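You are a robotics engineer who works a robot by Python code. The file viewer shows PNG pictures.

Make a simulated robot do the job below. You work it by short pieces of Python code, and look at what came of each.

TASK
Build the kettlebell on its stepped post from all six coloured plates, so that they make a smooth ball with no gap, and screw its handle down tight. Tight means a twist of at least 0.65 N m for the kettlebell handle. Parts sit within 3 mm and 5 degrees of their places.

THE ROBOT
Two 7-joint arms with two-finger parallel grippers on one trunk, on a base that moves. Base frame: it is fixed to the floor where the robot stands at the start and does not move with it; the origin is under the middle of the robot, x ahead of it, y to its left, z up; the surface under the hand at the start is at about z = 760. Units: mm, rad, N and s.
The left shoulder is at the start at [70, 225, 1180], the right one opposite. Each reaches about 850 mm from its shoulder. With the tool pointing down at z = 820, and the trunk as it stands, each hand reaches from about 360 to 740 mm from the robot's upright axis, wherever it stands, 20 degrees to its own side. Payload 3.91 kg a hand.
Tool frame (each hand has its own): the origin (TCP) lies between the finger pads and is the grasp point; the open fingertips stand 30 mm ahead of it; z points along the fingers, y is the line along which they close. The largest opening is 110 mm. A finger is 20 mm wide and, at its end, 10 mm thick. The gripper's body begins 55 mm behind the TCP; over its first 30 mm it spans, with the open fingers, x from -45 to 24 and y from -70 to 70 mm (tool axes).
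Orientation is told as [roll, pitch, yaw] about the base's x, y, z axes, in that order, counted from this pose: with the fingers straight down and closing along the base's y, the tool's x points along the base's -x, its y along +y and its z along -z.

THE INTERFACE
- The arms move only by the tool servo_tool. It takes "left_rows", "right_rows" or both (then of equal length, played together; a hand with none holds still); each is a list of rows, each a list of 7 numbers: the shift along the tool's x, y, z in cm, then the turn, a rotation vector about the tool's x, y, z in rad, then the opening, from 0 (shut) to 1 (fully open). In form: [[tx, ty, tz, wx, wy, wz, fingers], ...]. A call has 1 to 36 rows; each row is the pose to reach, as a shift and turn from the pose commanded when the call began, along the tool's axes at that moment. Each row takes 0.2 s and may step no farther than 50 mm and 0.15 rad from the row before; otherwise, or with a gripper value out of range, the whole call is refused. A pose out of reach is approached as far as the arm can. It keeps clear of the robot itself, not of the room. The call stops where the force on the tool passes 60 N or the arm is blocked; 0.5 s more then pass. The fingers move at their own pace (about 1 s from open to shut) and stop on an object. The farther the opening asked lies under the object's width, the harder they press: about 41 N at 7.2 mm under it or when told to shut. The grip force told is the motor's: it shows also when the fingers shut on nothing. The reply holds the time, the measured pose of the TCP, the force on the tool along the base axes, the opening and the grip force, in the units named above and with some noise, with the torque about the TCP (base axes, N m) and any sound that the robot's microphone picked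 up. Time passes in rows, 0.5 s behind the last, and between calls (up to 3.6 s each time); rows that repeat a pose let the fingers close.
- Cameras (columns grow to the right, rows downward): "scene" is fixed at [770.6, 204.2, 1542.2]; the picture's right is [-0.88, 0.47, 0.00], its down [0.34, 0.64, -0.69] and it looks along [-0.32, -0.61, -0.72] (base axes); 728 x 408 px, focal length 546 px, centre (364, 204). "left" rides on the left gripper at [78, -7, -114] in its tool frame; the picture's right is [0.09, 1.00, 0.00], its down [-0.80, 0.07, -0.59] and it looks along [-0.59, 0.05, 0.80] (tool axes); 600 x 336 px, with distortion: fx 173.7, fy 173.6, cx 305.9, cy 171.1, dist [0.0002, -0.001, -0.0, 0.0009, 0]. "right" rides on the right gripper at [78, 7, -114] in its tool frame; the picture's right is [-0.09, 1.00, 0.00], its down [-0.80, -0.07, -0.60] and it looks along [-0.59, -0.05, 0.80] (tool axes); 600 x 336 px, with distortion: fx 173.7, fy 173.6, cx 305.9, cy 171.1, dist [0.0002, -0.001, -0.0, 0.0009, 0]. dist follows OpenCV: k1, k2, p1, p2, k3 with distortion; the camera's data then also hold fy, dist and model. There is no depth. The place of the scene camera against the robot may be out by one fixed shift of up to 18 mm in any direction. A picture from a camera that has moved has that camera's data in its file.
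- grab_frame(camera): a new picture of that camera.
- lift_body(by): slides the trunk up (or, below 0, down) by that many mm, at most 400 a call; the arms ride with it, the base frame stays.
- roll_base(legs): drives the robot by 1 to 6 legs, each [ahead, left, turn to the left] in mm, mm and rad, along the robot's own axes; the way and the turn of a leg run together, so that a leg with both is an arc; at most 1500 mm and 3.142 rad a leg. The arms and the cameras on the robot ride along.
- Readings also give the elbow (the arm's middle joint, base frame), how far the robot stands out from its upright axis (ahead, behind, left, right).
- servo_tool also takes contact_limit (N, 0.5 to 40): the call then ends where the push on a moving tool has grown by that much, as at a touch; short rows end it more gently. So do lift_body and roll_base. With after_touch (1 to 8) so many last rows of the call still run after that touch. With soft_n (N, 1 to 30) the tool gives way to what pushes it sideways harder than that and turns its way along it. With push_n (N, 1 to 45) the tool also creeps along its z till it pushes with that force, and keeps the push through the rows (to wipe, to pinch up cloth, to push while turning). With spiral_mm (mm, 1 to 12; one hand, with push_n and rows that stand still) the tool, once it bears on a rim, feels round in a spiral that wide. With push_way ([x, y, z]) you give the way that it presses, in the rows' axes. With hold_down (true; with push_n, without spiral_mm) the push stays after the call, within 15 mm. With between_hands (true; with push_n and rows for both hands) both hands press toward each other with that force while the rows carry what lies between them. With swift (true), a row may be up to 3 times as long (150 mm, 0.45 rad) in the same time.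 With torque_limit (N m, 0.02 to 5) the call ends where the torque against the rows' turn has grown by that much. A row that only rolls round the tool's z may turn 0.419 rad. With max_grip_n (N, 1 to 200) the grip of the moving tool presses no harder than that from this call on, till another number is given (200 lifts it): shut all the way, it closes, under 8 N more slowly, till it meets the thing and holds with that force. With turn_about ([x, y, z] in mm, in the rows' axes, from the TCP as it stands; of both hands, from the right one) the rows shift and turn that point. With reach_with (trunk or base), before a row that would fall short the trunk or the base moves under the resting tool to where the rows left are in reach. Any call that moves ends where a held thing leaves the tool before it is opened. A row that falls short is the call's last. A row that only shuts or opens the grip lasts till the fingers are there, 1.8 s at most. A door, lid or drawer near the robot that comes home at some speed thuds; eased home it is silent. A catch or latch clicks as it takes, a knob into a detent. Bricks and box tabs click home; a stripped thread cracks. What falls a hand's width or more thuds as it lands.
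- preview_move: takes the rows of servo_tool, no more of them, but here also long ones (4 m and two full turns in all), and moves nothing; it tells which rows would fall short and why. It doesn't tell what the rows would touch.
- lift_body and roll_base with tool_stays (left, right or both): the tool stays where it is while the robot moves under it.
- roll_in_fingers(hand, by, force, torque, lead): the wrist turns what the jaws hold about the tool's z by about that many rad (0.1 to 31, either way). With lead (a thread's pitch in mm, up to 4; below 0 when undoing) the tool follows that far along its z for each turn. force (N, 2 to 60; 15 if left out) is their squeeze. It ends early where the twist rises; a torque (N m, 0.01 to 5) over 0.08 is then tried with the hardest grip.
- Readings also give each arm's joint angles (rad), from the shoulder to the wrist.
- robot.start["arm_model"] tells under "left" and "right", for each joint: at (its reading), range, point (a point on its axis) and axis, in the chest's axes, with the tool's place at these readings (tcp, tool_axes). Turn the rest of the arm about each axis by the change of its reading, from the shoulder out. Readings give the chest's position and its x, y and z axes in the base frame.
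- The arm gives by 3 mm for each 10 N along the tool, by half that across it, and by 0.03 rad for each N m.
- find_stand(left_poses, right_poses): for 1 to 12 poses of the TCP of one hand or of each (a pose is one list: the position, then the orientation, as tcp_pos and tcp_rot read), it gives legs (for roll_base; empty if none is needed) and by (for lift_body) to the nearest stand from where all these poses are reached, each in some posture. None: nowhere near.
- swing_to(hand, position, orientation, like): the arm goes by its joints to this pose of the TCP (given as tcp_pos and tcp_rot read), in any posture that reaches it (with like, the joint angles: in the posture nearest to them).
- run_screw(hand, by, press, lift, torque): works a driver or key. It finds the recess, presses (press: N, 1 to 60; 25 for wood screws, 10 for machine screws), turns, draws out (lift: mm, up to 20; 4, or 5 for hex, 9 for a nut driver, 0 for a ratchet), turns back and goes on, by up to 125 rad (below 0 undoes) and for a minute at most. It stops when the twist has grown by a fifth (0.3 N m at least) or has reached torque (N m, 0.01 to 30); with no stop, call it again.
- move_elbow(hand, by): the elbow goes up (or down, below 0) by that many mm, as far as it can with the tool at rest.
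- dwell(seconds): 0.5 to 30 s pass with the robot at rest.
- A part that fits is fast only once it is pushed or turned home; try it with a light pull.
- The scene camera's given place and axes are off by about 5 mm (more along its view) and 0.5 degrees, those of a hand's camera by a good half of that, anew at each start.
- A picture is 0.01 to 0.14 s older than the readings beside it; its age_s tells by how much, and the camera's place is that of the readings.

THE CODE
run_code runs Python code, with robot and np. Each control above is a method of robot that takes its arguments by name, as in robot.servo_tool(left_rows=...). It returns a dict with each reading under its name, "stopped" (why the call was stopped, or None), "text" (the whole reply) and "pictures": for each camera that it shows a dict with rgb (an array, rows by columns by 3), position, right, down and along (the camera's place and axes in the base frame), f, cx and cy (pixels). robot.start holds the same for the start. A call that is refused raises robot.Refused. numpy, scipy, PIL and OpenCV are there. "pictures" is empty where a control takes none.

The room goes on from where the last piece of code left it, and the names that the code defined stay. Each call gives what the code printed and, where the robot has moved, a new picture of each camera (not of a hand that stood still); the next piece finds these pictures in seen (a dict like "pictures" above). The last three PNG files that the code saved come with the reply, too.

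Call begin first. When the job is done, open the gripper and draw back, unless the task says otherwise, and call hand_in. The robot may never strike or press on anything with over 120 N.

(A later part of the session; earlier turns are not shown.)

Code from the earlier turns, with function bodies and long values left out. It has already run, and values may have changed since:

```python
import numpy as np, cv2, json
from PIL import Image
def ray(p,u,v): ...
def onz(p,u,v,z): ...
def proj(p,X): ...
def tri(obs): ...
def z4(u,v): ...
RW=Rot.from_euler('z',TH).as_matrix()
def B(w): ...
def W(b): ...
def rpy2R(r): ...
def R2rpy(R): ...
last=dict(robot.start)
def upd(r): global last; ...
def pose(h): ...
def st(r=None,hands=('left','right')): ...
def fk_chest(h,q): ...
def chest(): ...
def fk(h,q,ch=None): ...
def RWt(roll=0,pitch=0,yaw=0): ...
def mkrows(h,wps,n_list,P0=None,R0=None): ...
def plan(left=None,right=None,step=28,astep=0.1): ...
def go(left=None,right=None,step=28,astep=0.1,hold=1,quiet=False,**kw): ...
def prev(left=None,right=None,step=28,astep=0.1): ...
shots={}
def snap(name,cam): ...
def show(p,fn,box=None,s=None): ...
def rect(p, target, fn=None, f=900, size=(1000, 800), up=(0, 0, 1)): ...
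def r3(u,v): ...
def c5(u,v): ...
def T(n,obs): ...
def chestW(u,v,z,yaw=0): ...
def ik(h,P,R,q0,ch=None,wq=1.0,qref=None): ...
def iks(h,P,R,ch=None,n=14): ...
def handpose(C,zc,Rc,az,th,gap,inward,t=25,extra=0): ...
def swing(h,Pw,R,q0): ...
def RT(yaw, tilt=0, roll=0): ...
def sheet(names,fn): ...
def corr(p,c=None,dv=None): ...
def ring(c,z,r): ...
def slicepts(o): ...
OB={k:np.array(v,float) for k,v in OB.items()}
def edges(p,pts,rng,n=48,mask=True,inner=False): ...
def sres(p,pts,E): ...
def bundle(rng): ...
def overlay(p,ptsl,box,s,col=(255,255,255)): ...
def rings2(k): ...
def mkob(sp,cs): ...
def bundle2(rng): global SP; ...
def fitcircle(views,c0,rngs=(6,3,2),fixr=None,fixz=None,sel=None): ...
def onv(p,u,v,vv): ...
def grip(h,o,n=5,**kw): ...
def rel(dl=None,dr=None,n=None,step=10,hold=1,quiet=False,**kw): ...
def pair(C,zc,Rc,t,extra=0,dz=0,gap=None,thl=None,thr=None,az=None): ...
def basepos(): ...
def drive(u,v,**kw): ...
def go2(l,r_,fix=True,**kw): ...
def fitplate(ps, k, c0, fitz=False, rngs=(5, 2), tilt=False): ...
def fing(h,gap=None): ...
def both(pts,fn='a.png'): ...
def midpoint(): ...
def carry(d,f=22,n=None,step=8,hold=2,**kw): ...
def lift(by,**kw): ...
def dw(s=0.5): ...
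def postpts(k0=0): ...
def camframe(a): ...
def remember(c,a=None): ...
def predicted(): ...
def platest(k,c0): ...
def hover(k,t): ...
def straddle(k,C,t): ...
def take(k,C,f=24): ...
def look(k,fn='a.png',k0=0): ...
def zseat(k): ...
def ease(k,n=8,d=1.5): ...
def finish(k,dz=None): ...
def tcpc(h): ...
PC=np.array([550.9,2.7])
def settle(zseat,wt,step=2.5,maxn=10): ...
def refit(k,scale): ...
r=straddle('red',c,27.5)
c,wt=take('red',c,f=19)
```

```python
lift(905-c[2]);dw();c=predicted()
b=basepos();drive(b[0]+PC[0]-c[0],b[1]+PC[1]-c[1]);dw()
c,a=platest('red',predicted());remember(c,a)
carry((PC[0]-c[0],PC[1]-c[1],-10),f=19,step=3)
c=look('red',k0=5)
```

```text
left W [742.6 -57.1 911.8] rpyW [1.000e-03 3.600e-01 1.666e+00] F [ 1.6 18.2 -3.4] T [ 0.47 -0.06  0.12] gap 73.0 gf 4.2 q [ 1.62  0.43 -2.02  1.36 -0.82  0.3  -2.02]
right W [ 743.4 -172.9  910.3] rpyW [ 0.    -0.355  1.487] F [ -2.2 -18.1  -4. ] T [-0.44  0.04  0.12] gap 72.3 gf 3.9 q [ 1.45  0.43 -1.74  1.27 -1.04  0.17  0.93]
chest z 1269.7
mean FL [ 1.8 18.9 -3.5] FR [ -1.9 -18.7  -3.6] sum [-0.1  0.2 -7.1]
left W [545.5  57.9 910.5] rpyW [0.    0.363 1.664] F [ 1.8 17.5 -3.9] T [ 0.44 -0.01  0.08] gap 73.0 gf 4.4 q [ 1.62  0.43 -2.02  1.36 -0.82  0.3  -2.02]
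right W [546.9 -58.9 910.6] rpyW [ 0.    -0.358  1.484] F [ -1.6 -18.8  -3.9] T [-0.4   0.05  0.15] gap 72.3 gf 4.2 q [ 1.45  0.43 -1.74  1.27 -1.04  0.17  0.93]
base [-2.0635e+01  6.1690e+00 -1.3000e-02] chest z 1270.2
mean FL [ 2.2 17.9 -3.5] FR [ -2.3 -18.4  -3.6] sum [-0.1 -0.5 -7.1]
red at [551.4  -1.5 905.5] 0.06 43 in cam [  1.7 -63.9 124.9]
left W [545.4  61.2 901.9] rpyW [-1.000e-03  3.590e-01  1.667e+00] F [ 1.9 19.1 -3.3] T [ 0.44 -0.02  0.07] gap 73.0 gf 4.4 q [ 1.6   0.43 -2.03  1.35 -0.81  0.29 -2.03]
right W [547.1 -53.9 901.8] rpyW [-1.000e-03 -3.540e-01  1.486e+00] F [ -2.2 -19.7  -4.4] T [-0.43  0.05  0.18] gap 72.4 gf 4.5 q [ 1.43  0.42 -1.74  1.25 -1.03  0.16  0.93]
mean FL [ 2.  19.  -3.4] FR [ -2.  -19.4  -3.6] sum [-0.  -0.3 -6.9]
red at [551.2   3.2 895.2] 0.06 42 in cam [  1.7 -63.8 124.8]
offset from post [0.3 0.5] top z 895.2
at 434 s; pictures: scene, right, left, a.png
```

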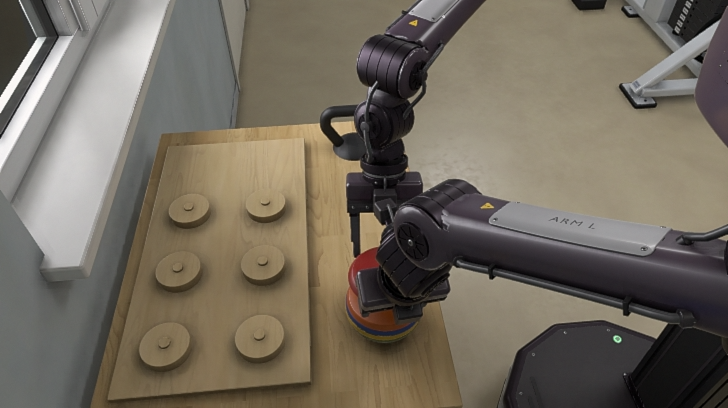

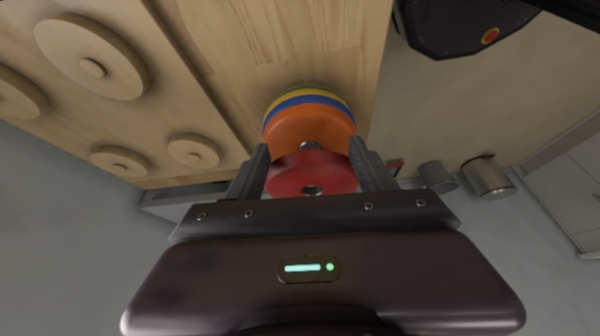

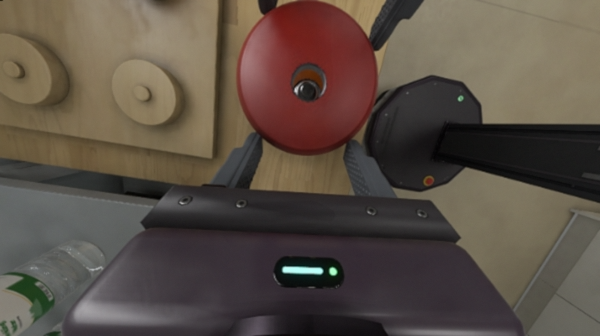

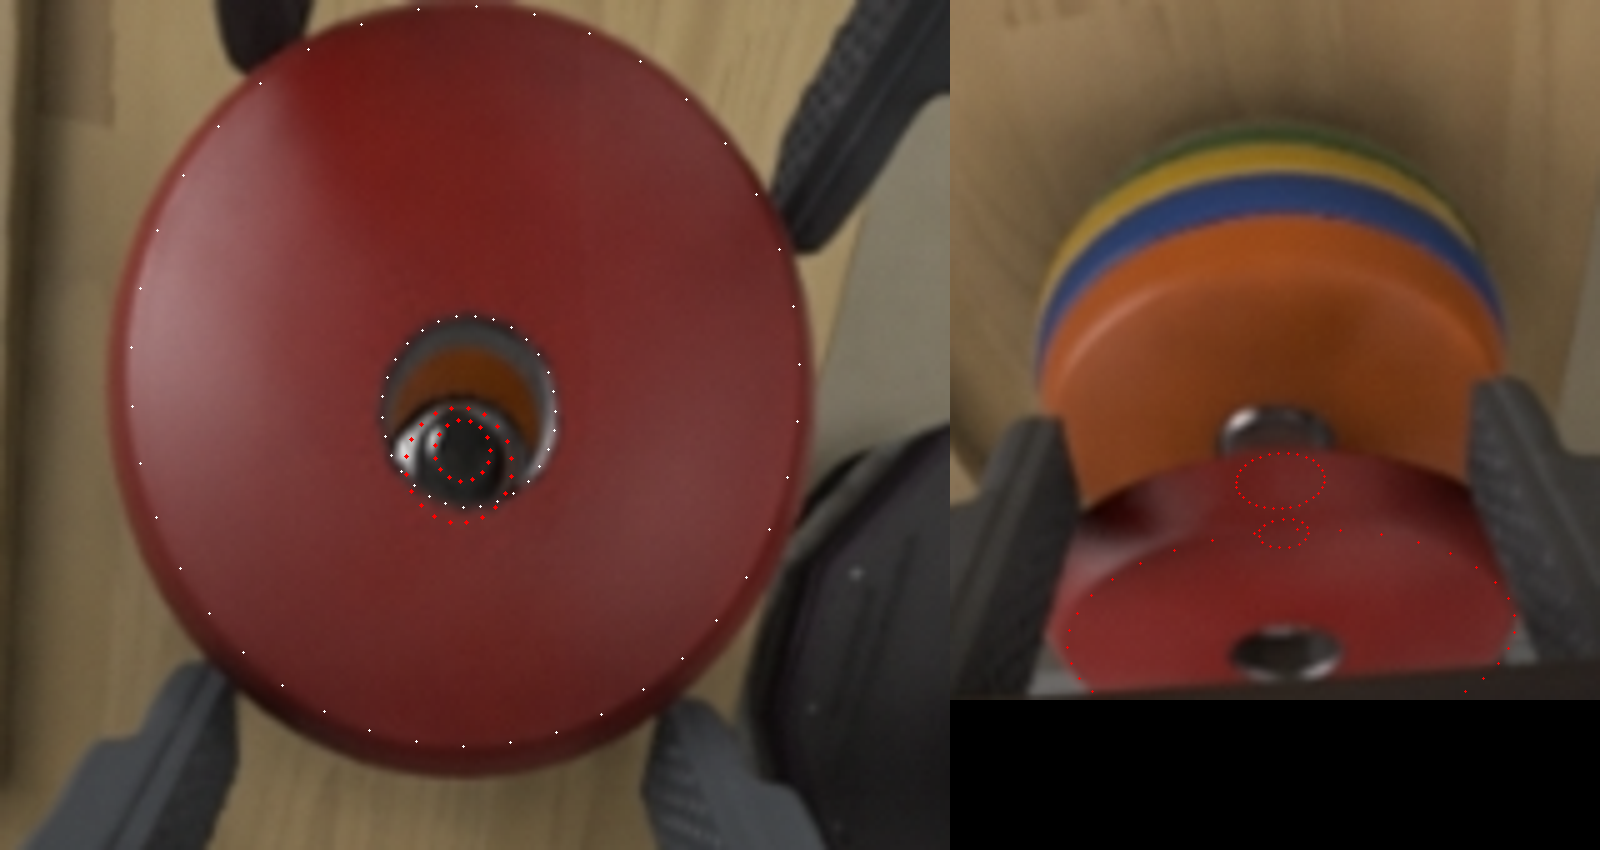

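```python
lift(zseat('red')+17-c[2]);dw()
settle(zseat('red'),wt)
c=look('red',k0=5);print('above seat',c[2]-zseat('red'))
if c[2]-zseat('red')<8.5:
    rel(dl=(0,4,0),dr=(0,-4,0),step=1,hold=1,quiet=True)
    c=ease('red',10,1.2)
```

```text
left W [546.   62.2 872.4] rpyW [-1.000e-03  3.610e-01  1.662e+00] F [ 1.7 18.9 -3.3] T [ 0.46 -0.03  0.08] gap 73.1 gf 4.1 q [ 1.6   0.43 -2.04  1.34 -0.8   0.29 -2.03]
right W [545.8 -54.6 871.7] rpyW [-1.000e-03 -3.540e-01  1.483e+00] F [ -1.9 -18.9  -3.4] T [-0.46  0.01  0.13] gap 72.4 gf 4.5 q [ 1.43  0.42 -1.75  1.25 -1.02  0.16  0.93]
chest z 1243.3
mean FL [ 1.7 18.8 -3.7] FR [ -1.6 -18.8  -3. ] sum [ 0.1  0.  -6.7]
mean FL [ 1.4 19.1 -3.3] FR [ -1.5 -19.1  -3.4] sum [-0.1 -0.  -6.7]
   plate [-0.9  1.3] above seat 14.1
mean FL [ 1.6 18.7 -3.3] FR [ -1.6 -19.5  -3.5] sum [ 0.  -0.8 -6.8]
   plate [0.4 0.8] above seat 13.1
mean FL [ 1.7 18.7 -3.1] FR [ -1.7 -18.3  -3.8] sum [-0.   0.3 -7. ]
   plate [0.4 1.6] above seat 9.8
mean FL [ 1.7 19.1 -3.4] FR [ -2.1 -18.8  -3.4] sum [-0.4  0.3 -6.8]
   plate [-0.1  1.2] above seat 7.1
mean FL [ 1.9 19.  -3. ] FR [ -2.5 -19.8  -1.2] sum [-0.5 -0.8 -4.2]
   plate [-0.   1.3] above seat 5.1
mean FL [ 2.3 18.7 -0.2] FR [ -2.4 -20.4   3.8] sum [-0.1 -1.6  3.5]
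   plate [0.9 1.1] above seat 3.8
mean FL [ 2.6 18.8  0. ] FR [ -3.1 -20.    4.1] sum [-0.5 -1.2  4.2]
red at [551.7   3.8 853.1] 0.14 41 in cam [  1.9 -63.6 123.7]
offset from post [0.8 1.1] top z 853.1
above seat 4.842844986827231
mean FL [ 1.6 10.4 -0.9] FR [ -3.1 -11.7   2.4] sum [-1.5 -1.3  1.5]
red at [551.5   2.9 853.6] 0.17 43 in cam [  1.9 -63.8 124. ]
    above seat 5.3 gaps 73.2 72.7
mean FL [ 1.9  7.9 -1. ] FR [-1.9 -8.8  1.3] sum [-0.  -0.9  0.3]
red at [549.7   4.3 853.3] 0.17 43 in cam [  1.9 -64.  124.1]
    above seat 5.0 gaps 72.9 72.7
mean FL [ 1.9  6.3 -1.8] FR [-2.4 -6.1  1.4] sum [-0.5  0.2 -0.4]
red at [550.2   2.3 853.1] 0.21 43 in cam [  2.  -64.1 124.1]
    above seat 4.8 gaps 72.5 72.7
mean FL [ 2.6  4.8 -2.2] FR [-2.  -4.5  0.7] sum [ 0.6  0.3 -1.5]
red at [549.9   4.3 853.9] 0.21 43 in cam [  2.  -64.2 124.1]
    above seat 5.6 gaps 72.4 72.7
mean FL [ 1.7  3.2 -2.7] FR [-1.6 -3.2  0.3] sum [ 0.1 -0.1 -2.4]
red at [551.2   3.6 852.3] 0.24 43 in cam [  2.1 -64.9 124.6]
    above seat 4.0 gaps 72.3 72.0
mean FL [2.2 2.7 0.1] FR [-2.3 -2.7 -2. ] sum [-0.1  0.  -1.8]
red at [550.9   3.8 853.4] 0.64 43 in cam [  2.  -65.7 126.8]
    above seat 5.1 gaps 72.3 71.9
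mean FL [1.4 1.5 0.9] FR [-1.7 -2.3  0.8] sum [-0.3 -0.8  1.7]
red at [550.3   5.1 849.5] 0.12 48 in cam [  1.  -66.4 130.5]
    above seat 1.2 gaps 72.3 71.7
mean FL [0.6 1.1 0.7] FR [-0.2 -0.4  0.4] sum [0.4 0.6 1.1]
red at [550.5   5.4 849.1] 0.13 45 in cam [  0.3 -67.3 129.9]
    above seat 0.8 gaps 72.0 71.8
at 454 s; pictures: scene, right, left, a.png
```

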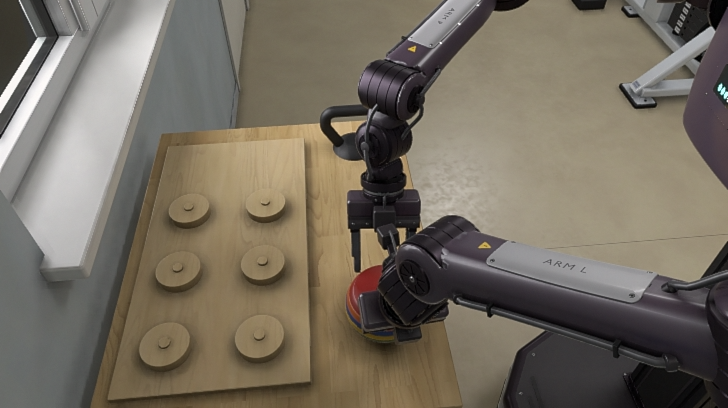

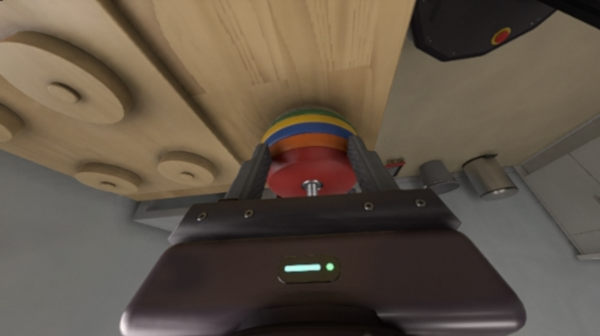

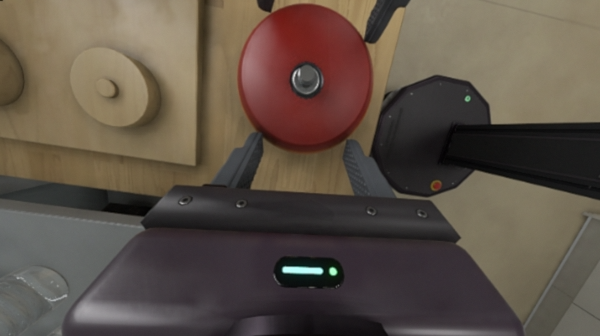

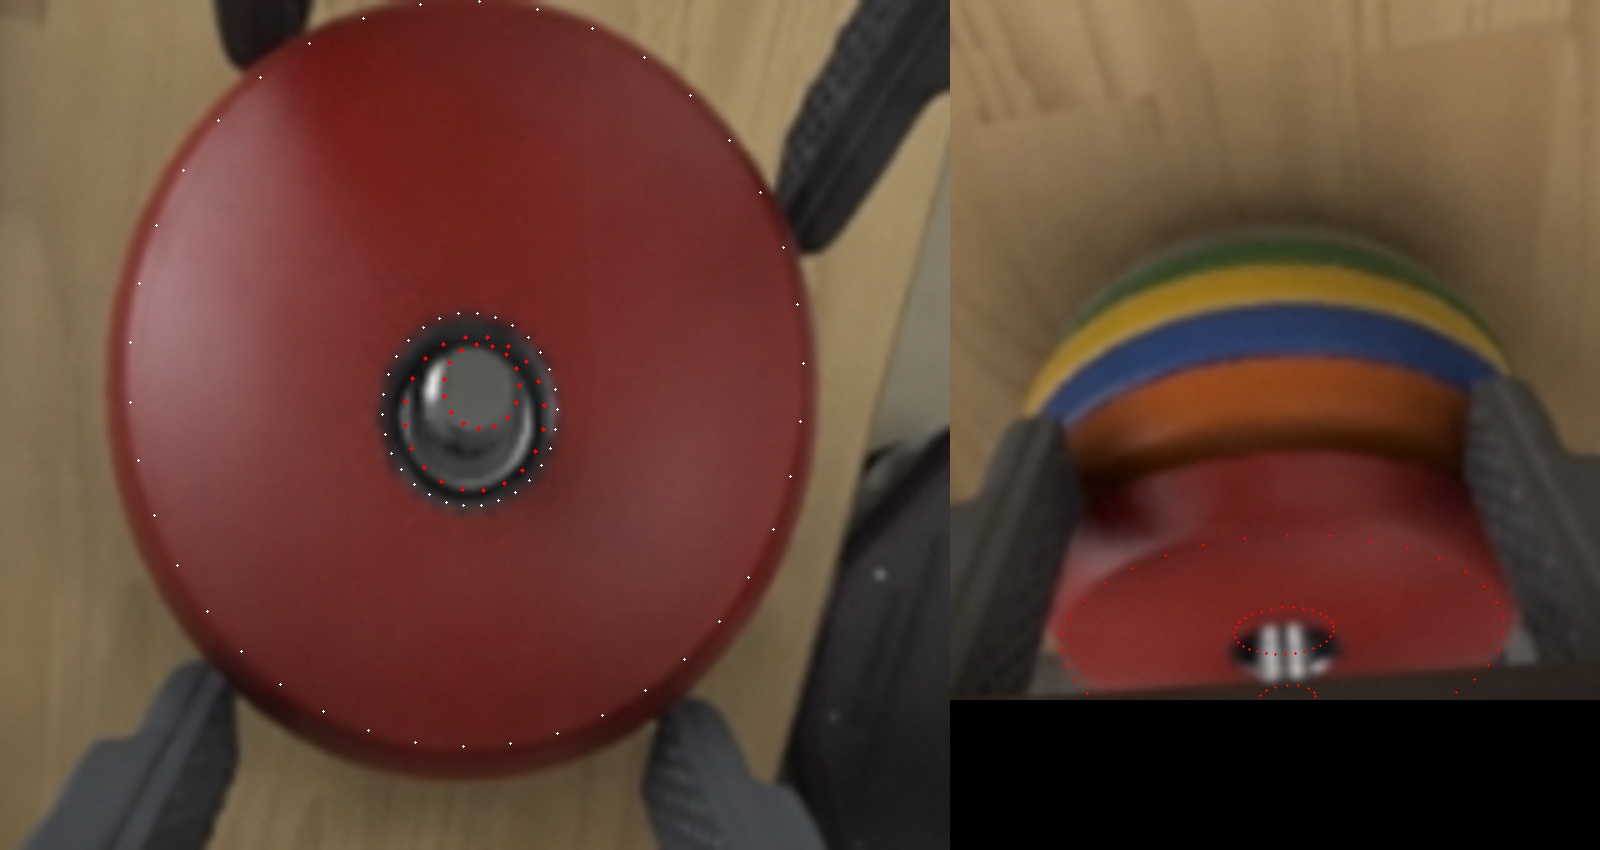

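```python
c=finish('red',dz=935-pose('left')[0][2])
go(left=((560,170,960),RT(np.pi/2,0.38),1.0),right=((560,-150,930),RT(np.pi/2,-0.45),1.0))
b=snap('ball1','right');rect(corr(b),(*PC,820),'b.png',f=1300,size=(900,800))
p=snap('ballS','scene');show(p,'c.png',(320,240,450,370),7)
```

```text
left W [542.9  69.4 859. ] rpyW [0.002 0.388 1.649] F [-0.2  0.7 -0.3] T [ 0.02 -0.01  0.  ] gap 71.9 gf 0.1 q [ 1.6   0.47 -2.03  1.36 -0.79  0.3  -2.06]
right W [547.3 -60.1 859.5] rpyW [-0.005 -0.385  1.489] F [-0.4 -0.3  0.7] T [-0.02  0.03 -0.01] gap 71.8 gf 0.2 q [ 1.42  0.45 -1.73  1.26 -1.01  0.18  0.9 ]
mean FL [-0.1 -0.1 -0. ] FR [ 0.1 -0.  -0.1] sum [ 0.  -0.2 -0.1]
left W [544.6  78.2 860. ] rpyW [0.    0.388 1.649] F [-1.  -0.3 -1.1] T [0.   0.   0.01] gap 71.9 gf 0.0 q [ 1.6   0.49 -2.03  1.37 -0.79  0.31 -2.08]
right W [546.7 -71.8 860.4] rpyW [-0.005 -0.385  1.489] F [-0.6 -0.1 -0.1] T [0.03 0.01 0.04] gap 71.8 gf 0.1 q [ 1.42  0.48 -1.73  1.28 -1.01  0.18  0.89]
mean FL [-0.2 -0.1 -0.4] FR [-0.2 -0.  -0. ] sum [-0.5 -0.1 -0.4]
red at [551.2   6.7 850.8] 0.44 35 in cam [  1.7 -78.9 125.5]
above seat 2.5
left W [544.1  78.3 885.4] rpyW [0.    0.388 1.649] F [0.6 0.6 0.4] T [-0.   -0.02  0.01] gap 71.9 gf 0.1 q [ 1.65  0.51 -2.02  1.41 -0.83  0.32 -2.06]
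right W [545.9 -70.4 885. ] rpyW [-0.005 -0.385  1.489] F [ 0.4  0.4 -0.5] T [ 0.04 -0.01  0.  ] gap 71.8 gf 0.0 q [ 1.46  0.5  -1.7   1.32 -1.06  0.18  0.92]
left W [541.8  79.3 934.4] rpyW [0.    0.388 1.649] F [-0.5  0.7  0.6] T [-0.04 -0.01 -0.01] gap 71.9 gf 0.2 q [ 1.74  0.54 -1.98  1.47 -0.91  0.36 -2.03]
right W [544.5 -70.6 935.7] rpyW [-0.007 -0.383  1.489] F [-0.4  0.4  0.4] T [0.01 0.03 0.02] gap 71.8 gf 0.0 q [ 1.54  0.52 -1.66  1.38 -1.15  0.21  0.96]
red at [550.9   7.7 853.9] 0.17 48 in cam [ -1.7 -95.9 195.3]
left W [562.7 168.1 960.9] rpyW [1.000e-03 3.840e-01 1.573e+00] F [-0.2  0.6 -0.2] T [-0.01 -0.04  0.05] gap 109.8 gf 0.1 q [ 1.84  0.65 -2.06  1.38 -0.99  0.54 -2.29]
right W [ 560.6 -151.2  929.1] rpyW [ 0.004 -0.447  1.567] F [-0.6 -0.9 -1.1] T [ 0.03 -0.02  0.02] gap 109.5 gf 0.1 q [ 1.57  0.64 -1.74  1.27 -1.13  0.4   0.69]
  >> ["left joints allow a turn about the tool's z of: [1.047, -5.585]", "right joints allow a turn about the tool's z of: [2.443, -4.189]"]
at 461 s; pictures: scene, right, left, a.png, b.png, c.png
```

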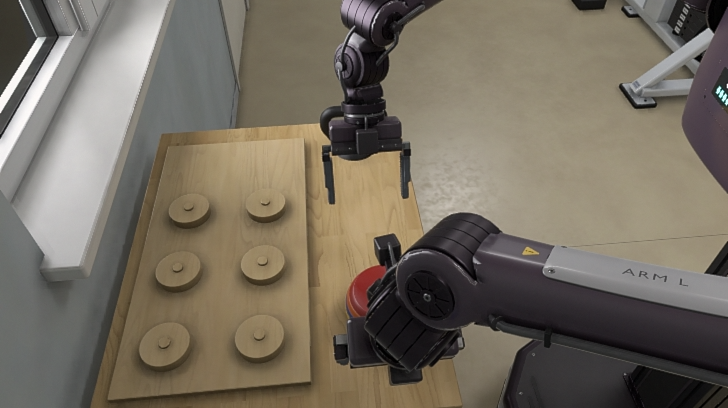

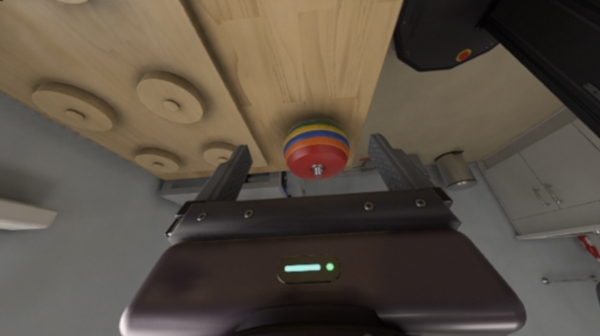

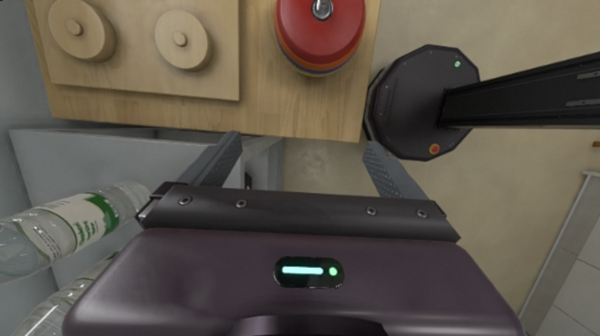

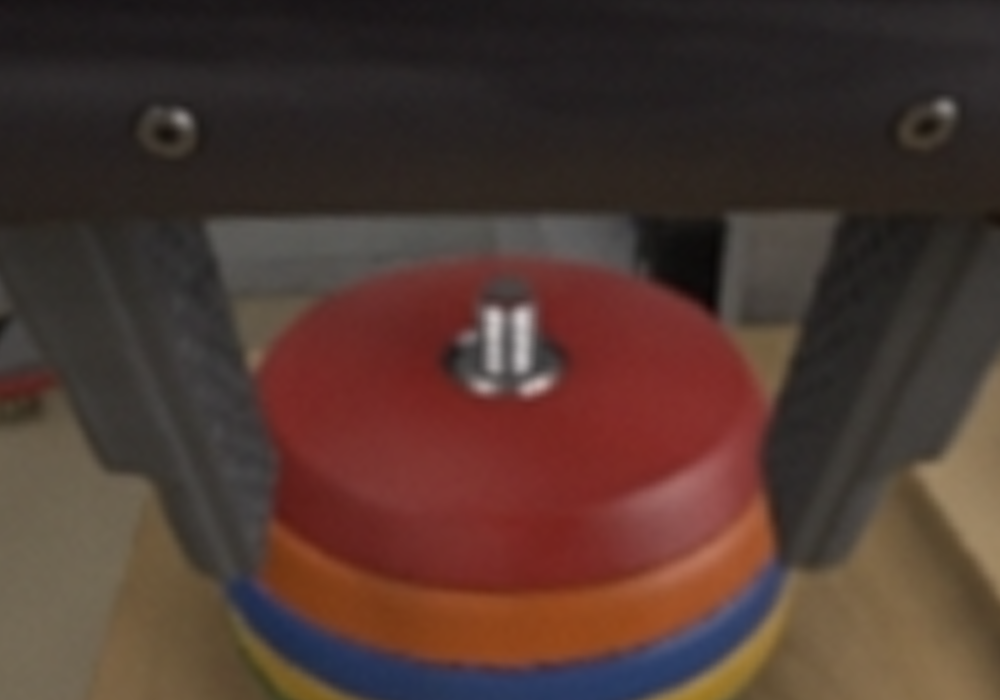

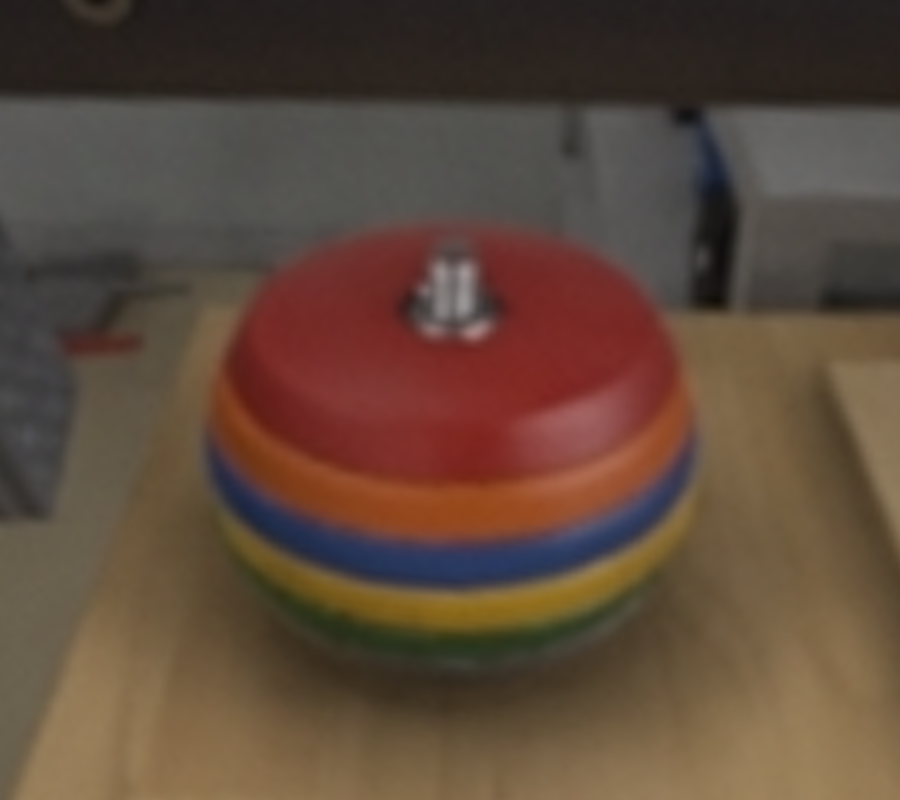

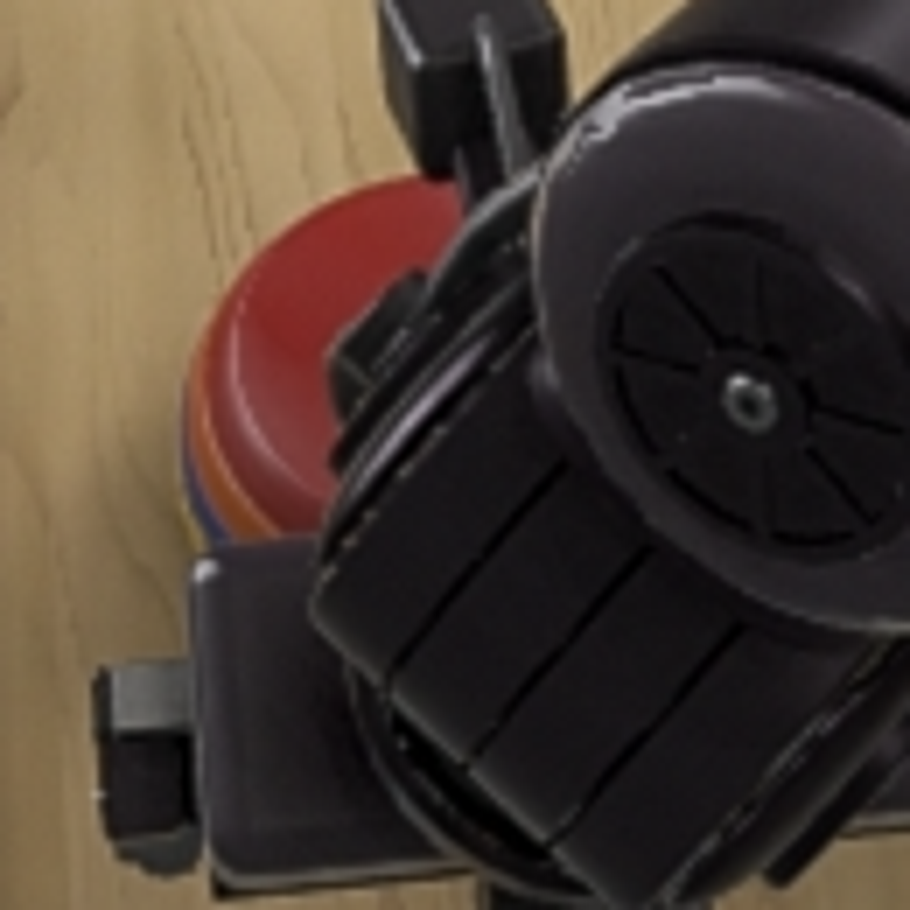

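```python
for base,cz in(((90,-60),1290),((90,-60),1230),((60,-30),1260)):
    ch=chestW(*base,cz);print(base,cz)
    for h,P,R,q0 in(('left',(551,135,840),RT(np.pi/2,1.25),last['left_joint angles']),('right',(551,3,960),RT(0),[1.8,.3,-2,1.3,-1.2,.4,2.3]),('right',(560,-445,861),RT(0),[1.8,.8,-2,1.5,-1.2,.4,2.3])):
        q,e,pts=ik(h,B(P),R,np.array(q0),ch);print('  ',h,q.round(2),round(e,1),[W(p).round(0) for p in pts[3:6]])
```

```text
(90, -60) 1290
   left [ 0.82  0.87 -1.51  1.13 -0.58  1.03 -2.81] 0.0 [array([ 314.,  385., 1149.]), array([530., 333., 970.]), array([551., 315., 900.])]
   right [ 1.69 -0.04 -1.95  1.37 -1.21  0.19  2.99] 0.0 [array([ 459., -253., 1319.]), array([ 537.,    5., 1224.]), array([ 551.,    3., 1150.])]
   right [ 1.32  1.06 -1.78  1.45 -1.13 -0.07  1.95] 0.0 [array([ 318., -535., 1248.]), array([ 562., -449., 1126.]), array([ 560., -445., 1051.])]
(90, -60) 1230
   left [ 0.85  1.01 -1.42  1.35 -0.63  0.96 -2.74] 0.0 [array([ 294.,  412., 1116.]), array([527., 339., 967.]), array([551., 315., 900.])]
   right [ 1.77 -0.   -1.85  1.41 -1.32  0.25  2.99] 0.0 [array([ 456., -262., 1286.]), array([ 533.,    6., 1223.]), array([ 551.,    3., 1150.])]
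   right [ 1.57  1.11 -1.93  1.56 -1.22  0.01  2.02] 0.0 [array([ 311., -543., 1225.]), array([ 560., -445., 1126.]), array([ 560., -445., 1051.])]
(60, -30) 1260
   left [ 0.88  0.84 -1.48  1.16 -0.6   0.97 -2.74] 0.0 [array([ 299.,  407., 1124.]), array([527., 337., 967.]), array([551., 315., 900.])]
   right [ 1.83  0.01 -2.06  1.39 -1.13  0.34  2.97] 0.0 [array([ 423., -236., 1328.]), array([ 526.,    7., 1221.]), array([ 551.,    3., 1150.])]
   right [ 1.45  1.02 -1.87  1.32 -1.17  0.04  1.88] 0.0 [array([ 302., -498., 1236.]), array([ 559., -442., 1126.]), array([ 560., -445., 1051.])]
at 461 s; pictures: none, as the robot has not moved
```

```python
lift(1270-last['chest position'][2])
drive(70,-40)
go(left=((551,200,930),RT(np.pi/2,0.9)),right=((570,-400,980),RT(0.6,0),0.6))
go(left=((551,135,845),RT(np.pi/2,1.25)),right=((560,-445,925),RT(0,0),0.6),step=15)
a=snap('ball2','left');rect(corr(a),(*PC,825),'a.png',f=1400,size=(1000,900))
snap('h3','right')
cap,e,n=fitcircle(['h3'],[559.5,-445,762,48],fixr=48);print(cap.round(1),e,n)
cap2,e,n=fitcircle(['h3','h2'],[559.5,-445,762,48],fixz=762);print(cap2.round(1),e,n)
q=corr(shots['h3'])
Image.fromarray(overlay(q,[ring(cap[:2],cap[2],cap[3])[::3],np.array([B([cap[0]+d,cap[1]+s*12,861]) for d in range(-45,46,10) for s in(-1,1)])],(230,30,390,200),5)).save('b.png')
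```

```text
left W [ 563.3  168.2 1006. ] rpyW [0.003 0.383 1.575] F [ 1.2  0.5 -0.6] T [0.02 0.02 0.01] gap 109.8 gf 0.0 q [ 1.85  0.65 -2.09  1.39 -0.96  0.54 -2.28]
right W [ 561.7 -149.8  975. ] rpyW [ 0.006 -0.447  1.565] F [0.2 1.4 0. ] T [ 0.01 -0.03 -0.01] gap 109.5 gf 0.0 q [ 1.56  0.64 -1.73  1.27 -1.13  0.39  0.68]
chest z 1273.6
left W [ 653.7  121.2 1007. ] rpyW [1.000e-03 3.820e-01 1.572e+00] F [-0.6 -0.8  0.4] T [-0.01 -0.    0.06] gap 109.8 gf 0.1 q [ 1.85  0.65 -2.09  1.39 -0.96  0.54 -2.28]
right W [ 652.4 -197.2  976.2] rpyW [ 0.006 -0.447  1.565] F [-0.6  0.1 -0.6] T [-0.01 -0.02 -0.03] gap 109.5 gf 0.0 q [ 1.56  0.64 -1.73  1.27 -1.13  0.4   0.68]
base [ 6.3384e+01 -4.1925e+01 -1.1000e-02] chest z 1272.7
left W [550.2 200.9 930.3] rpyW [-0.003  0.9    1.572] F [-0.3 -0.1 -0.3] T [-0.01  0.01 -0.02] gap 109.8 gf 0.0 q [ 1.54  1.15 -2.08  1.56 -0.55  0.78 -2.52]
right W [ 569.1 -397.8  979.2] rpyW [-0.001 -0.003  0.602] F [-0.6  1.   0.2] T [-0.03  0.02 -0.01] gap 66.1 gf 0.1 q [ 1.81  1.   -2.01  1.58 -1.32  0.13  1.52]
  >> ["left joints allow a turn about the tool's z of: [0.698, -5.934]", "right joints allow a turn about the tool's z of: [1.396, -4.538]"]
left W [550.5 134.3 846.9] rpyW [-0.     1.247  1.571] F [ 0.  -0.1 -0.2] T [-0.01 -0.04 -0.01] gap 109.8 gf 0.0 q [ 1.03  0.9  -1.86  1.22 -0.09  1.03 -2.41]
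right W [ 559.1 -447.3  923.6] rpyW [ 0.002  0.001 -0.007] F [ 0.5  0.2 -0.3] T [0.01 0.02 0.  ] gap 66.1 gf 0.1 q [ 1.65  1.06 -1.97  1.47 -1.24  0.07  1.98]
  >> ["left joints allow a turn about the tool's z of: [1.396, -6.283]", "right joints allow a turn about the tool's z of: [1.047, -5.061]"]
[ 559.3 -445.3  760.2   48. ] 0.042320508291595615 40
[ 559.4 -445.   762.    47.7] 0.22811286714079415 77
at 469 s; pictures: scene, right, left, a.png, b.png
```

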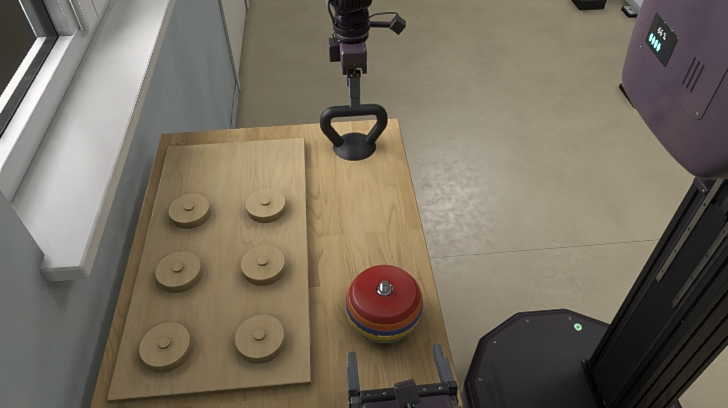

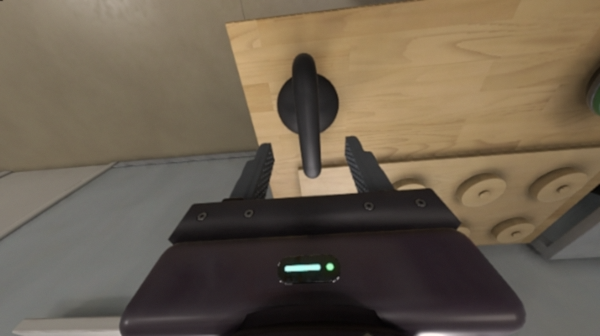

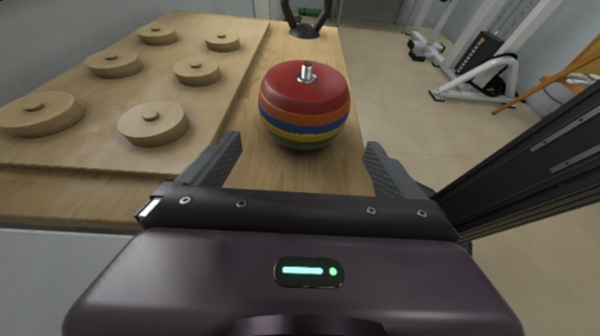

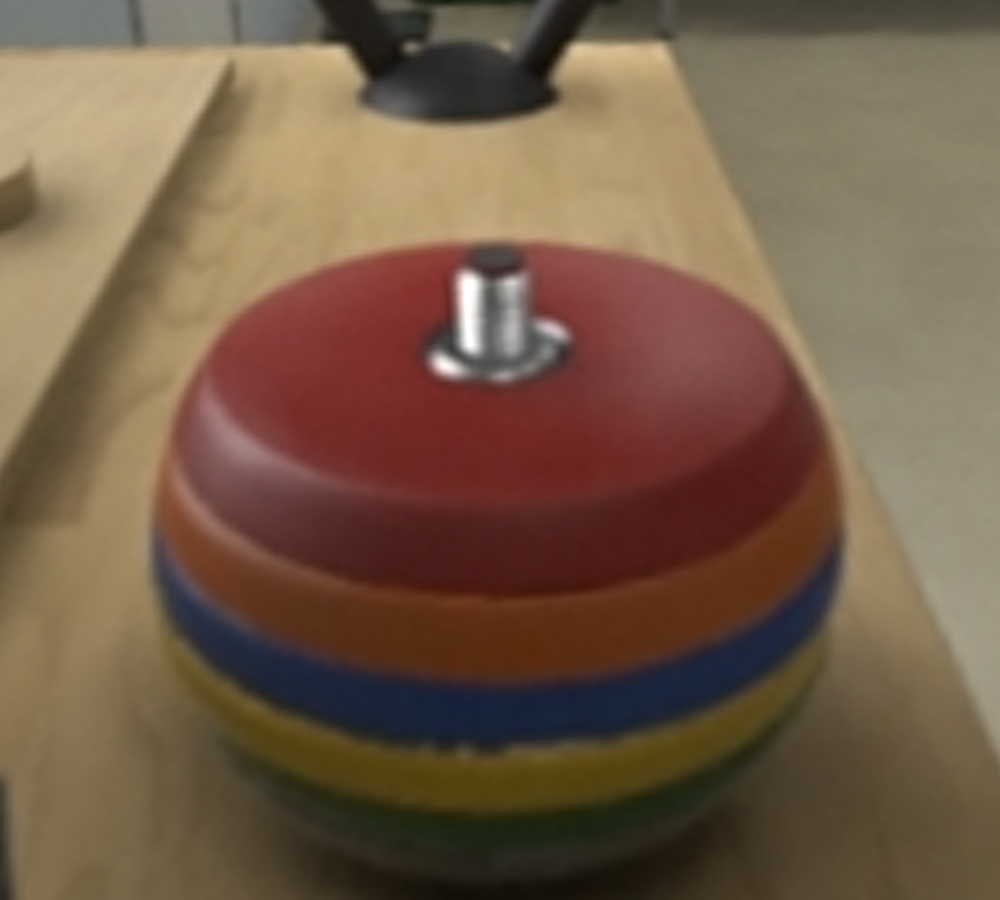

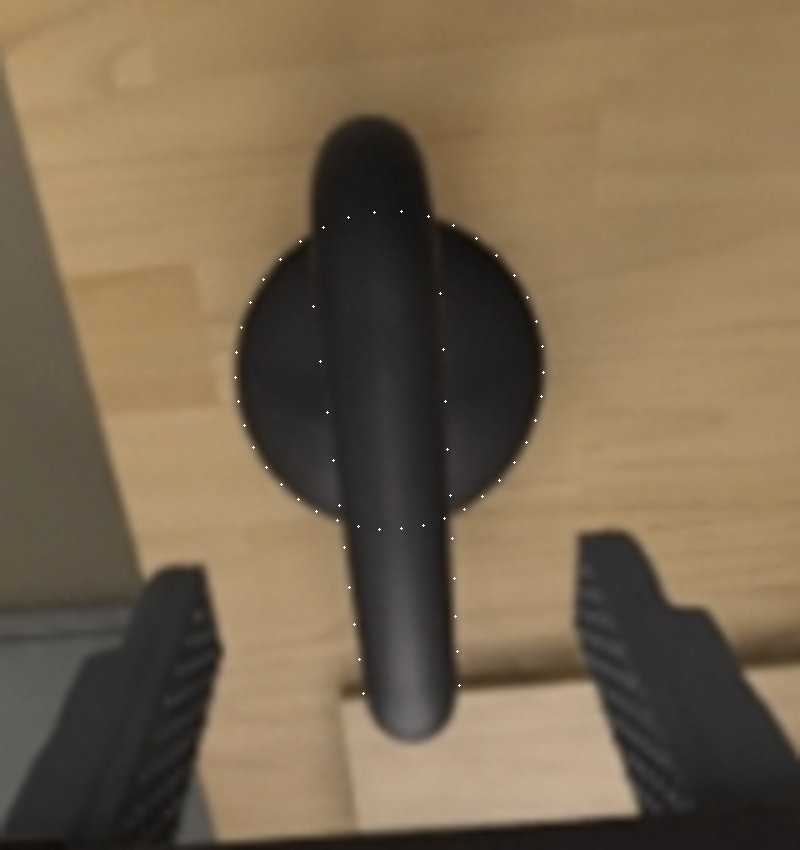

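```python
go(right=((559.4,-445.2,880),RT(0,0),0.5),step=15)
go(right=((559.4,-445.2,861),RT(0,0),0.5),step=6,hold=2)
grip('right',0.0,6)
rel(dr=(0,0,25),step=5,hold=2)
def capfit(c0,r=47.8):
    snap('cap','right');c,e,n=fitcircle(['cap'],[*c0,r],fixr=r,rngs=(5,2))
    p=shots['cap'];o=np.array(p['position']);R=pose('right')[1];Pc=o-R@[78,7,-114]
    print('cap',c.round(1),round(e,2),n,'in tool',(R.T@(B(c[:3])-Pc)).round(1));return c
c=capfit(W(pose('right')[0])-[0,0,100])
rel(dr=(0,0,102),step=15,hold=2)
c=capfit(W(pose('right')[0])-[0,0,100])
```

```text
right W [ 558.8 -444.   881.5] rpyW [0.001 0.004 0.002] F [-0.2 -0.6  0. ] T [ 0.02  0.02 -0.03] gap 55.0 gf 0.1 q [ 1.58  1.02 -2.03  1.42 -1.13  0.07  1.98]
  >> ["right joints allow a turn about the tool's z of: [1.047, -5.061]"]
right W [ 560.3 -444.7  861.7] rpyW [-0.008 -0.003  0.005] F [-0.5  0.7  0.1] T [-0.01 -0.   -0.01] gap 55.0 gf 0.0 q [ 1.53  1.   -2.03  1.39 -1.08  0.05  1.97]
  >> ["right joints allow a turn about the tool's z of: [1.047, -5.061]"]
right W [ 560.5 -444.4  861.8] rpyW [-0.006 -0.004  0.004] F [-0.8  1.4 -0.3] T [0.06 0.01 0.  ] gap 24.1 gf 41.5 q [ 1.53  0.99 -2.03  1.39 -1.08  0.06  1.97]
right W [ 560.1 -445.7  887.1] rpyW [-0.006 -0.002  0.004] F [ -0.4  -1.1 -11.2] T [0.   0.   0.01] gap 24.1 gf 41.2 q [ 1.58  1.03 -2.    1.44 -1.15  0.05  1.97]
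cap [ 559.1 -446.2  787.8   47.8] 0.07 31 in tool [  1.3   0.4 100. ]
right W [ 560.6 -445.4  990.3] rpyW [-0.006 -0.002  0.004] F [ -0.6   1.6 -11.5] T [ 0.01  0.03 -0.03] gap 24.1 gf 40.4 q [ 1.86  1.08 -2.03  1.55 -1.37  0.13  2.  ]
cap [ 558.9 -444.4  889.7   47.8] 0.04 31 in tool [  1.2   1.1 100.3]
at 477 s; pictures: scene, right
```

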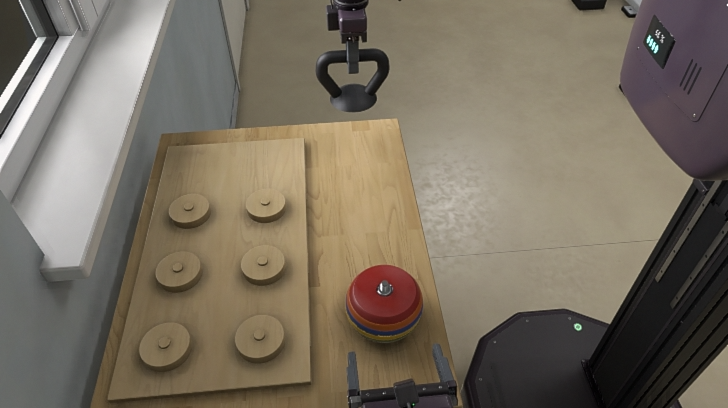

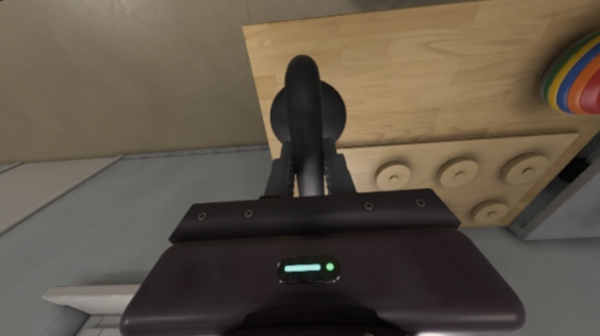

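```python
go(right=((555,-250,992),RT(np.pi*0.75,0)),step=16,astep=0.09)
go(right=((551,-60,992),RT(np.pi*1.5,0)),step=16,astep=0.09)
ECC=np.array([1.2,0.7,100.])
def tcp_for(zcap,R,off=(0,0)): return np.array([PC[0]+off[0],PC[1]+off[1],zcap])-RW.T@R@ECC
R=RT(np.pi*1.5,0)
go(right=(tcp_for(882,R),R),step=10,hold=2)
go(right=(tcp_for(872,R),R),step=3,hold=2)
def views(zc=None):
    dw();c=capfit(W(pose('right')[0]+pose('right')[1]@ECC))
    a=snap('sideL','left');s=snap('sideS','scene');q=corr(shots['cap'])
    pts=[ring(c[:2],c[2],47.8)[::3]];ball=[ring(PC,zseat(k),OB[k][3])[::3] for k in('red','orange','blue')]
    i1=rect(corr(a),(*PC,865),f=1500,size=(800,700));i1=overlay(i1,pts+ball[:1],(0,0,800,700),1,(0,255,0))
    i2=overlay(q,pts+ball,(255,55,369,155),7,(0,255,0))
    Image.fromarray(np.hstack([i1,i2])).save('a.png');return c
c=views()
```

```text
right W [ 553.5 -250.9  990.3] rpyW [-2.000e-03 -4.000e-03  2.352e+00] F [ -0.2   0.4 -11.7] T [0.   0.   0.02] gap 24.1 gf 41.1 q [ 1.96  0.69 -2.15  1.78 -1.19  0.22  0.25]
  >> ["right joints allow a turn about the tool's z of: [2.793, -3.316]"]
right W [552.  -58.1 992.9] rpyW [-0.002 -0.003 -1.568] F [  0.3   0.  -10.8] T [-0.01  0.02  0.03] gap 24.1 gf 40.9 q [ 2.07  0.06 -2.27  1.62 -0.88  0.46 -1.61]
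  >> ["right joints allow a turn about the tool's z of: [4.887, -1.571]"]
right W [548.7   0.  981.8] rpyW [ 0.004  0.005 -1.567] F [ -0.7  -0.3 -10.9] T [-0.01  0.01  0.01] gap 24.1 gf 41.2 q [ 2.   -0.09 -2.23  1.49 -0.9   0.47 -1.56]
  >> ["right joints allow a turn about the tool's z of: [4.887, -1.745]"]
right W [5.519e+02 7.000e-01 9.716e+02] rpyW [ 0.003 -0.003 -1.574] F [ -0.    0.1 -10.7] T [ 0.02 -0.05  0.02] gap 24.1 gf 41.1 q [ 1.98 -0.11 -2.24  1.46 -0.89  0.47 -1.56]
  >> ["right joints allow a turn about the tool's z of: [4.887, -1.745]"]
mean FL [-0.1 -0.3 -0.1] FR [  0.1  -0.3 -11. ] sum [  0.1  -0.6 -11.1]
cap [550.7   2.5 872.7  47.8] 0.07 31 in tool [ 1.   0.5 99.5]
at 494 s; pictures: scene, right, a.png
```

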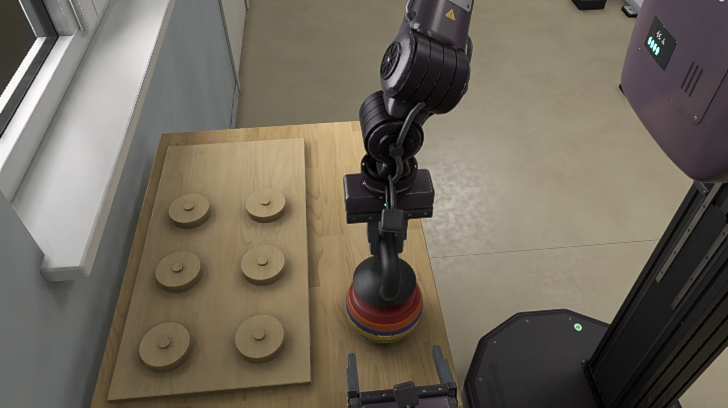

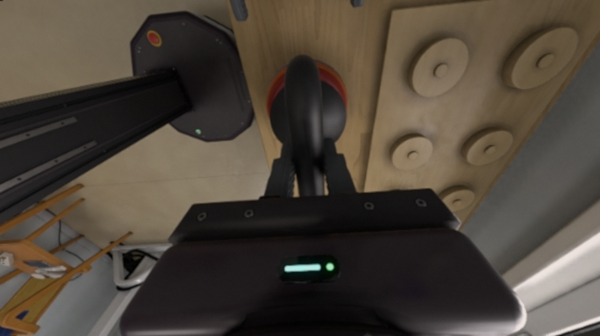

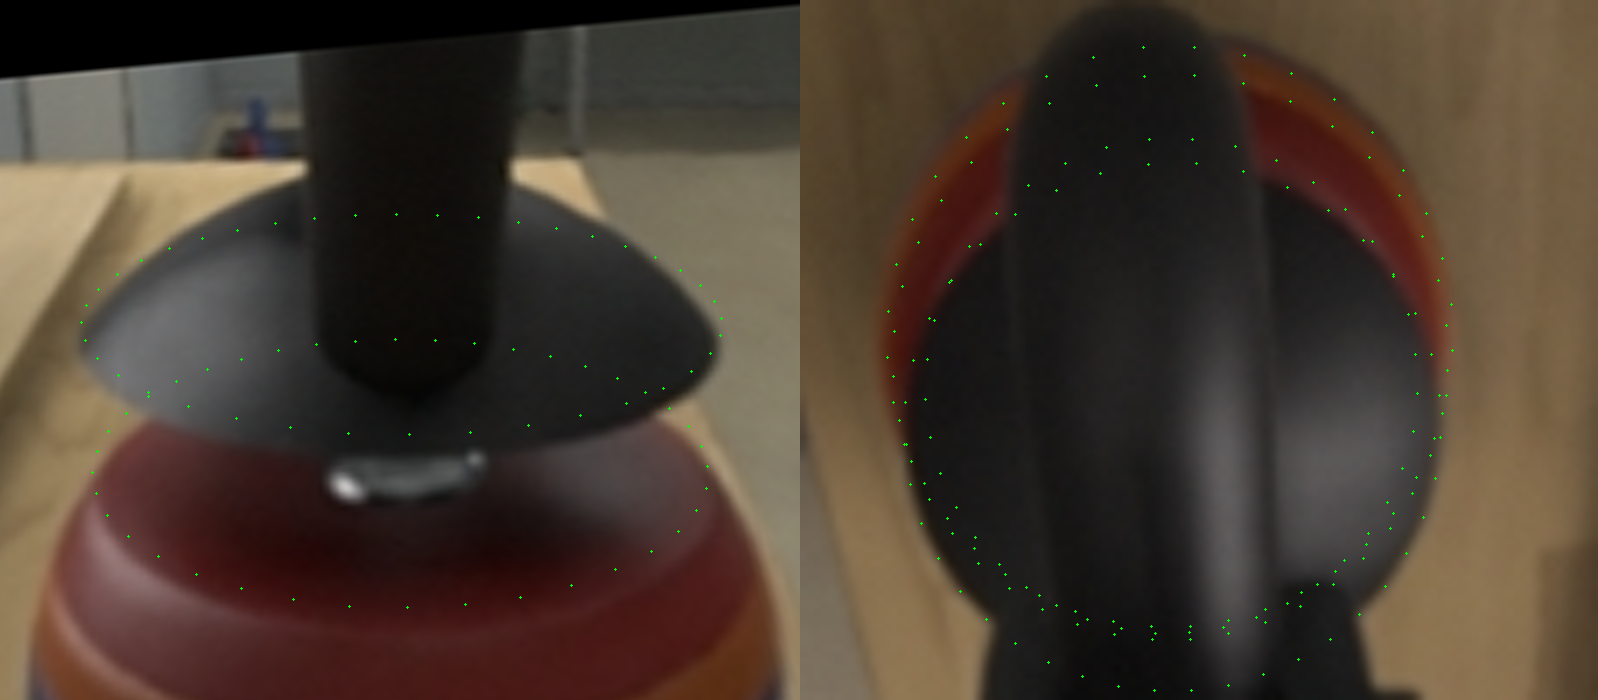

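```python
def capz(): return (tcpc('right')+RW.T@pose('right')[1]@ECC)
def dwr(s=0.5):
    r=upd(robot.dwell(seconds=s));return W(r.get('right_mean force',r['right_force'])),W(r['right_wrist_torque'])
rel(dr=(0,0.4,-5),step=2)
for i in range(14):
    rel(dr=(0,0,-1.5),n=1,hold=1,quiet=True);F,Tq=dwr();print(capz().round(1),F.round(1),Tq.round(2))
    if F[2]>-2 or np.linalg.norm(F[:2])>6: break
c=views()
```

```text
right W [552.2   1.1 966.5] rpyW [ 0.003 -0.003 -1.574] F [ -0.1  -0.5 -11.7] T [0.   0.02 0.  ] gap 24.1 gf 40.5 q [ 1.96 -0.1  -2.22  1.45 -0.92  0.45 -1.58]
[553.    2.7 865.7] [ -0.3  -0.1 -11.6] [ 0.01 -0.04  0.  ]
[552.8   2.2 863.1] [  0.    0.2 -11.4] [-0.04  0.04  0.  ]
[552.6   2.  862.4] [ -0.    0.  -11.1] [0.03 0.04 0.01]
[552.7   2.8 860.8] [ -0.2   0.4 -11.2] [0.09 0.01 0.01]
[552.9   3.5 861. ] [ -0.3   0.1 -11.4] [0.02 0.02 0.02]
[552.8   3.1 857.9] [ -0.4   0.1 -11.3] [ 0.07  0.03 -0.01]
[551.6   2.9 856.8] [ -0.2   0.5 -11.2] [0.09 0.   0.03]
[551.9   2.8 854.5] [ -0.3   0.2 -11.4] [ 0.03 -0.01  0.01]
[552.4   2.9 853.8] [ -0.    0.1 -11.5] [-0.01 -0.04  0.03]
[552.4   3.7 853.3] [-0.2  1.6 -9.2] [-0.02  0.    0.02]
[552.4   3.7 853.3] [-0.6  2.2 -4.4] [-0.03  0.09 -0.01]
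[552.4   3.7 853.3] [1.3 2.4 1.1] [-0.07  0.09  0.  ]
mean FL [ 0.5 -0.4 -0.2] FR [1.6 2.4 1.5] sum [2.1 2.  1.3]
cap [552.4   4.1 854.   47.8] 0.11 31 in tool [ 1.5  0.2 99.1]
at 508 s; pictures: scene, right, a.png
```

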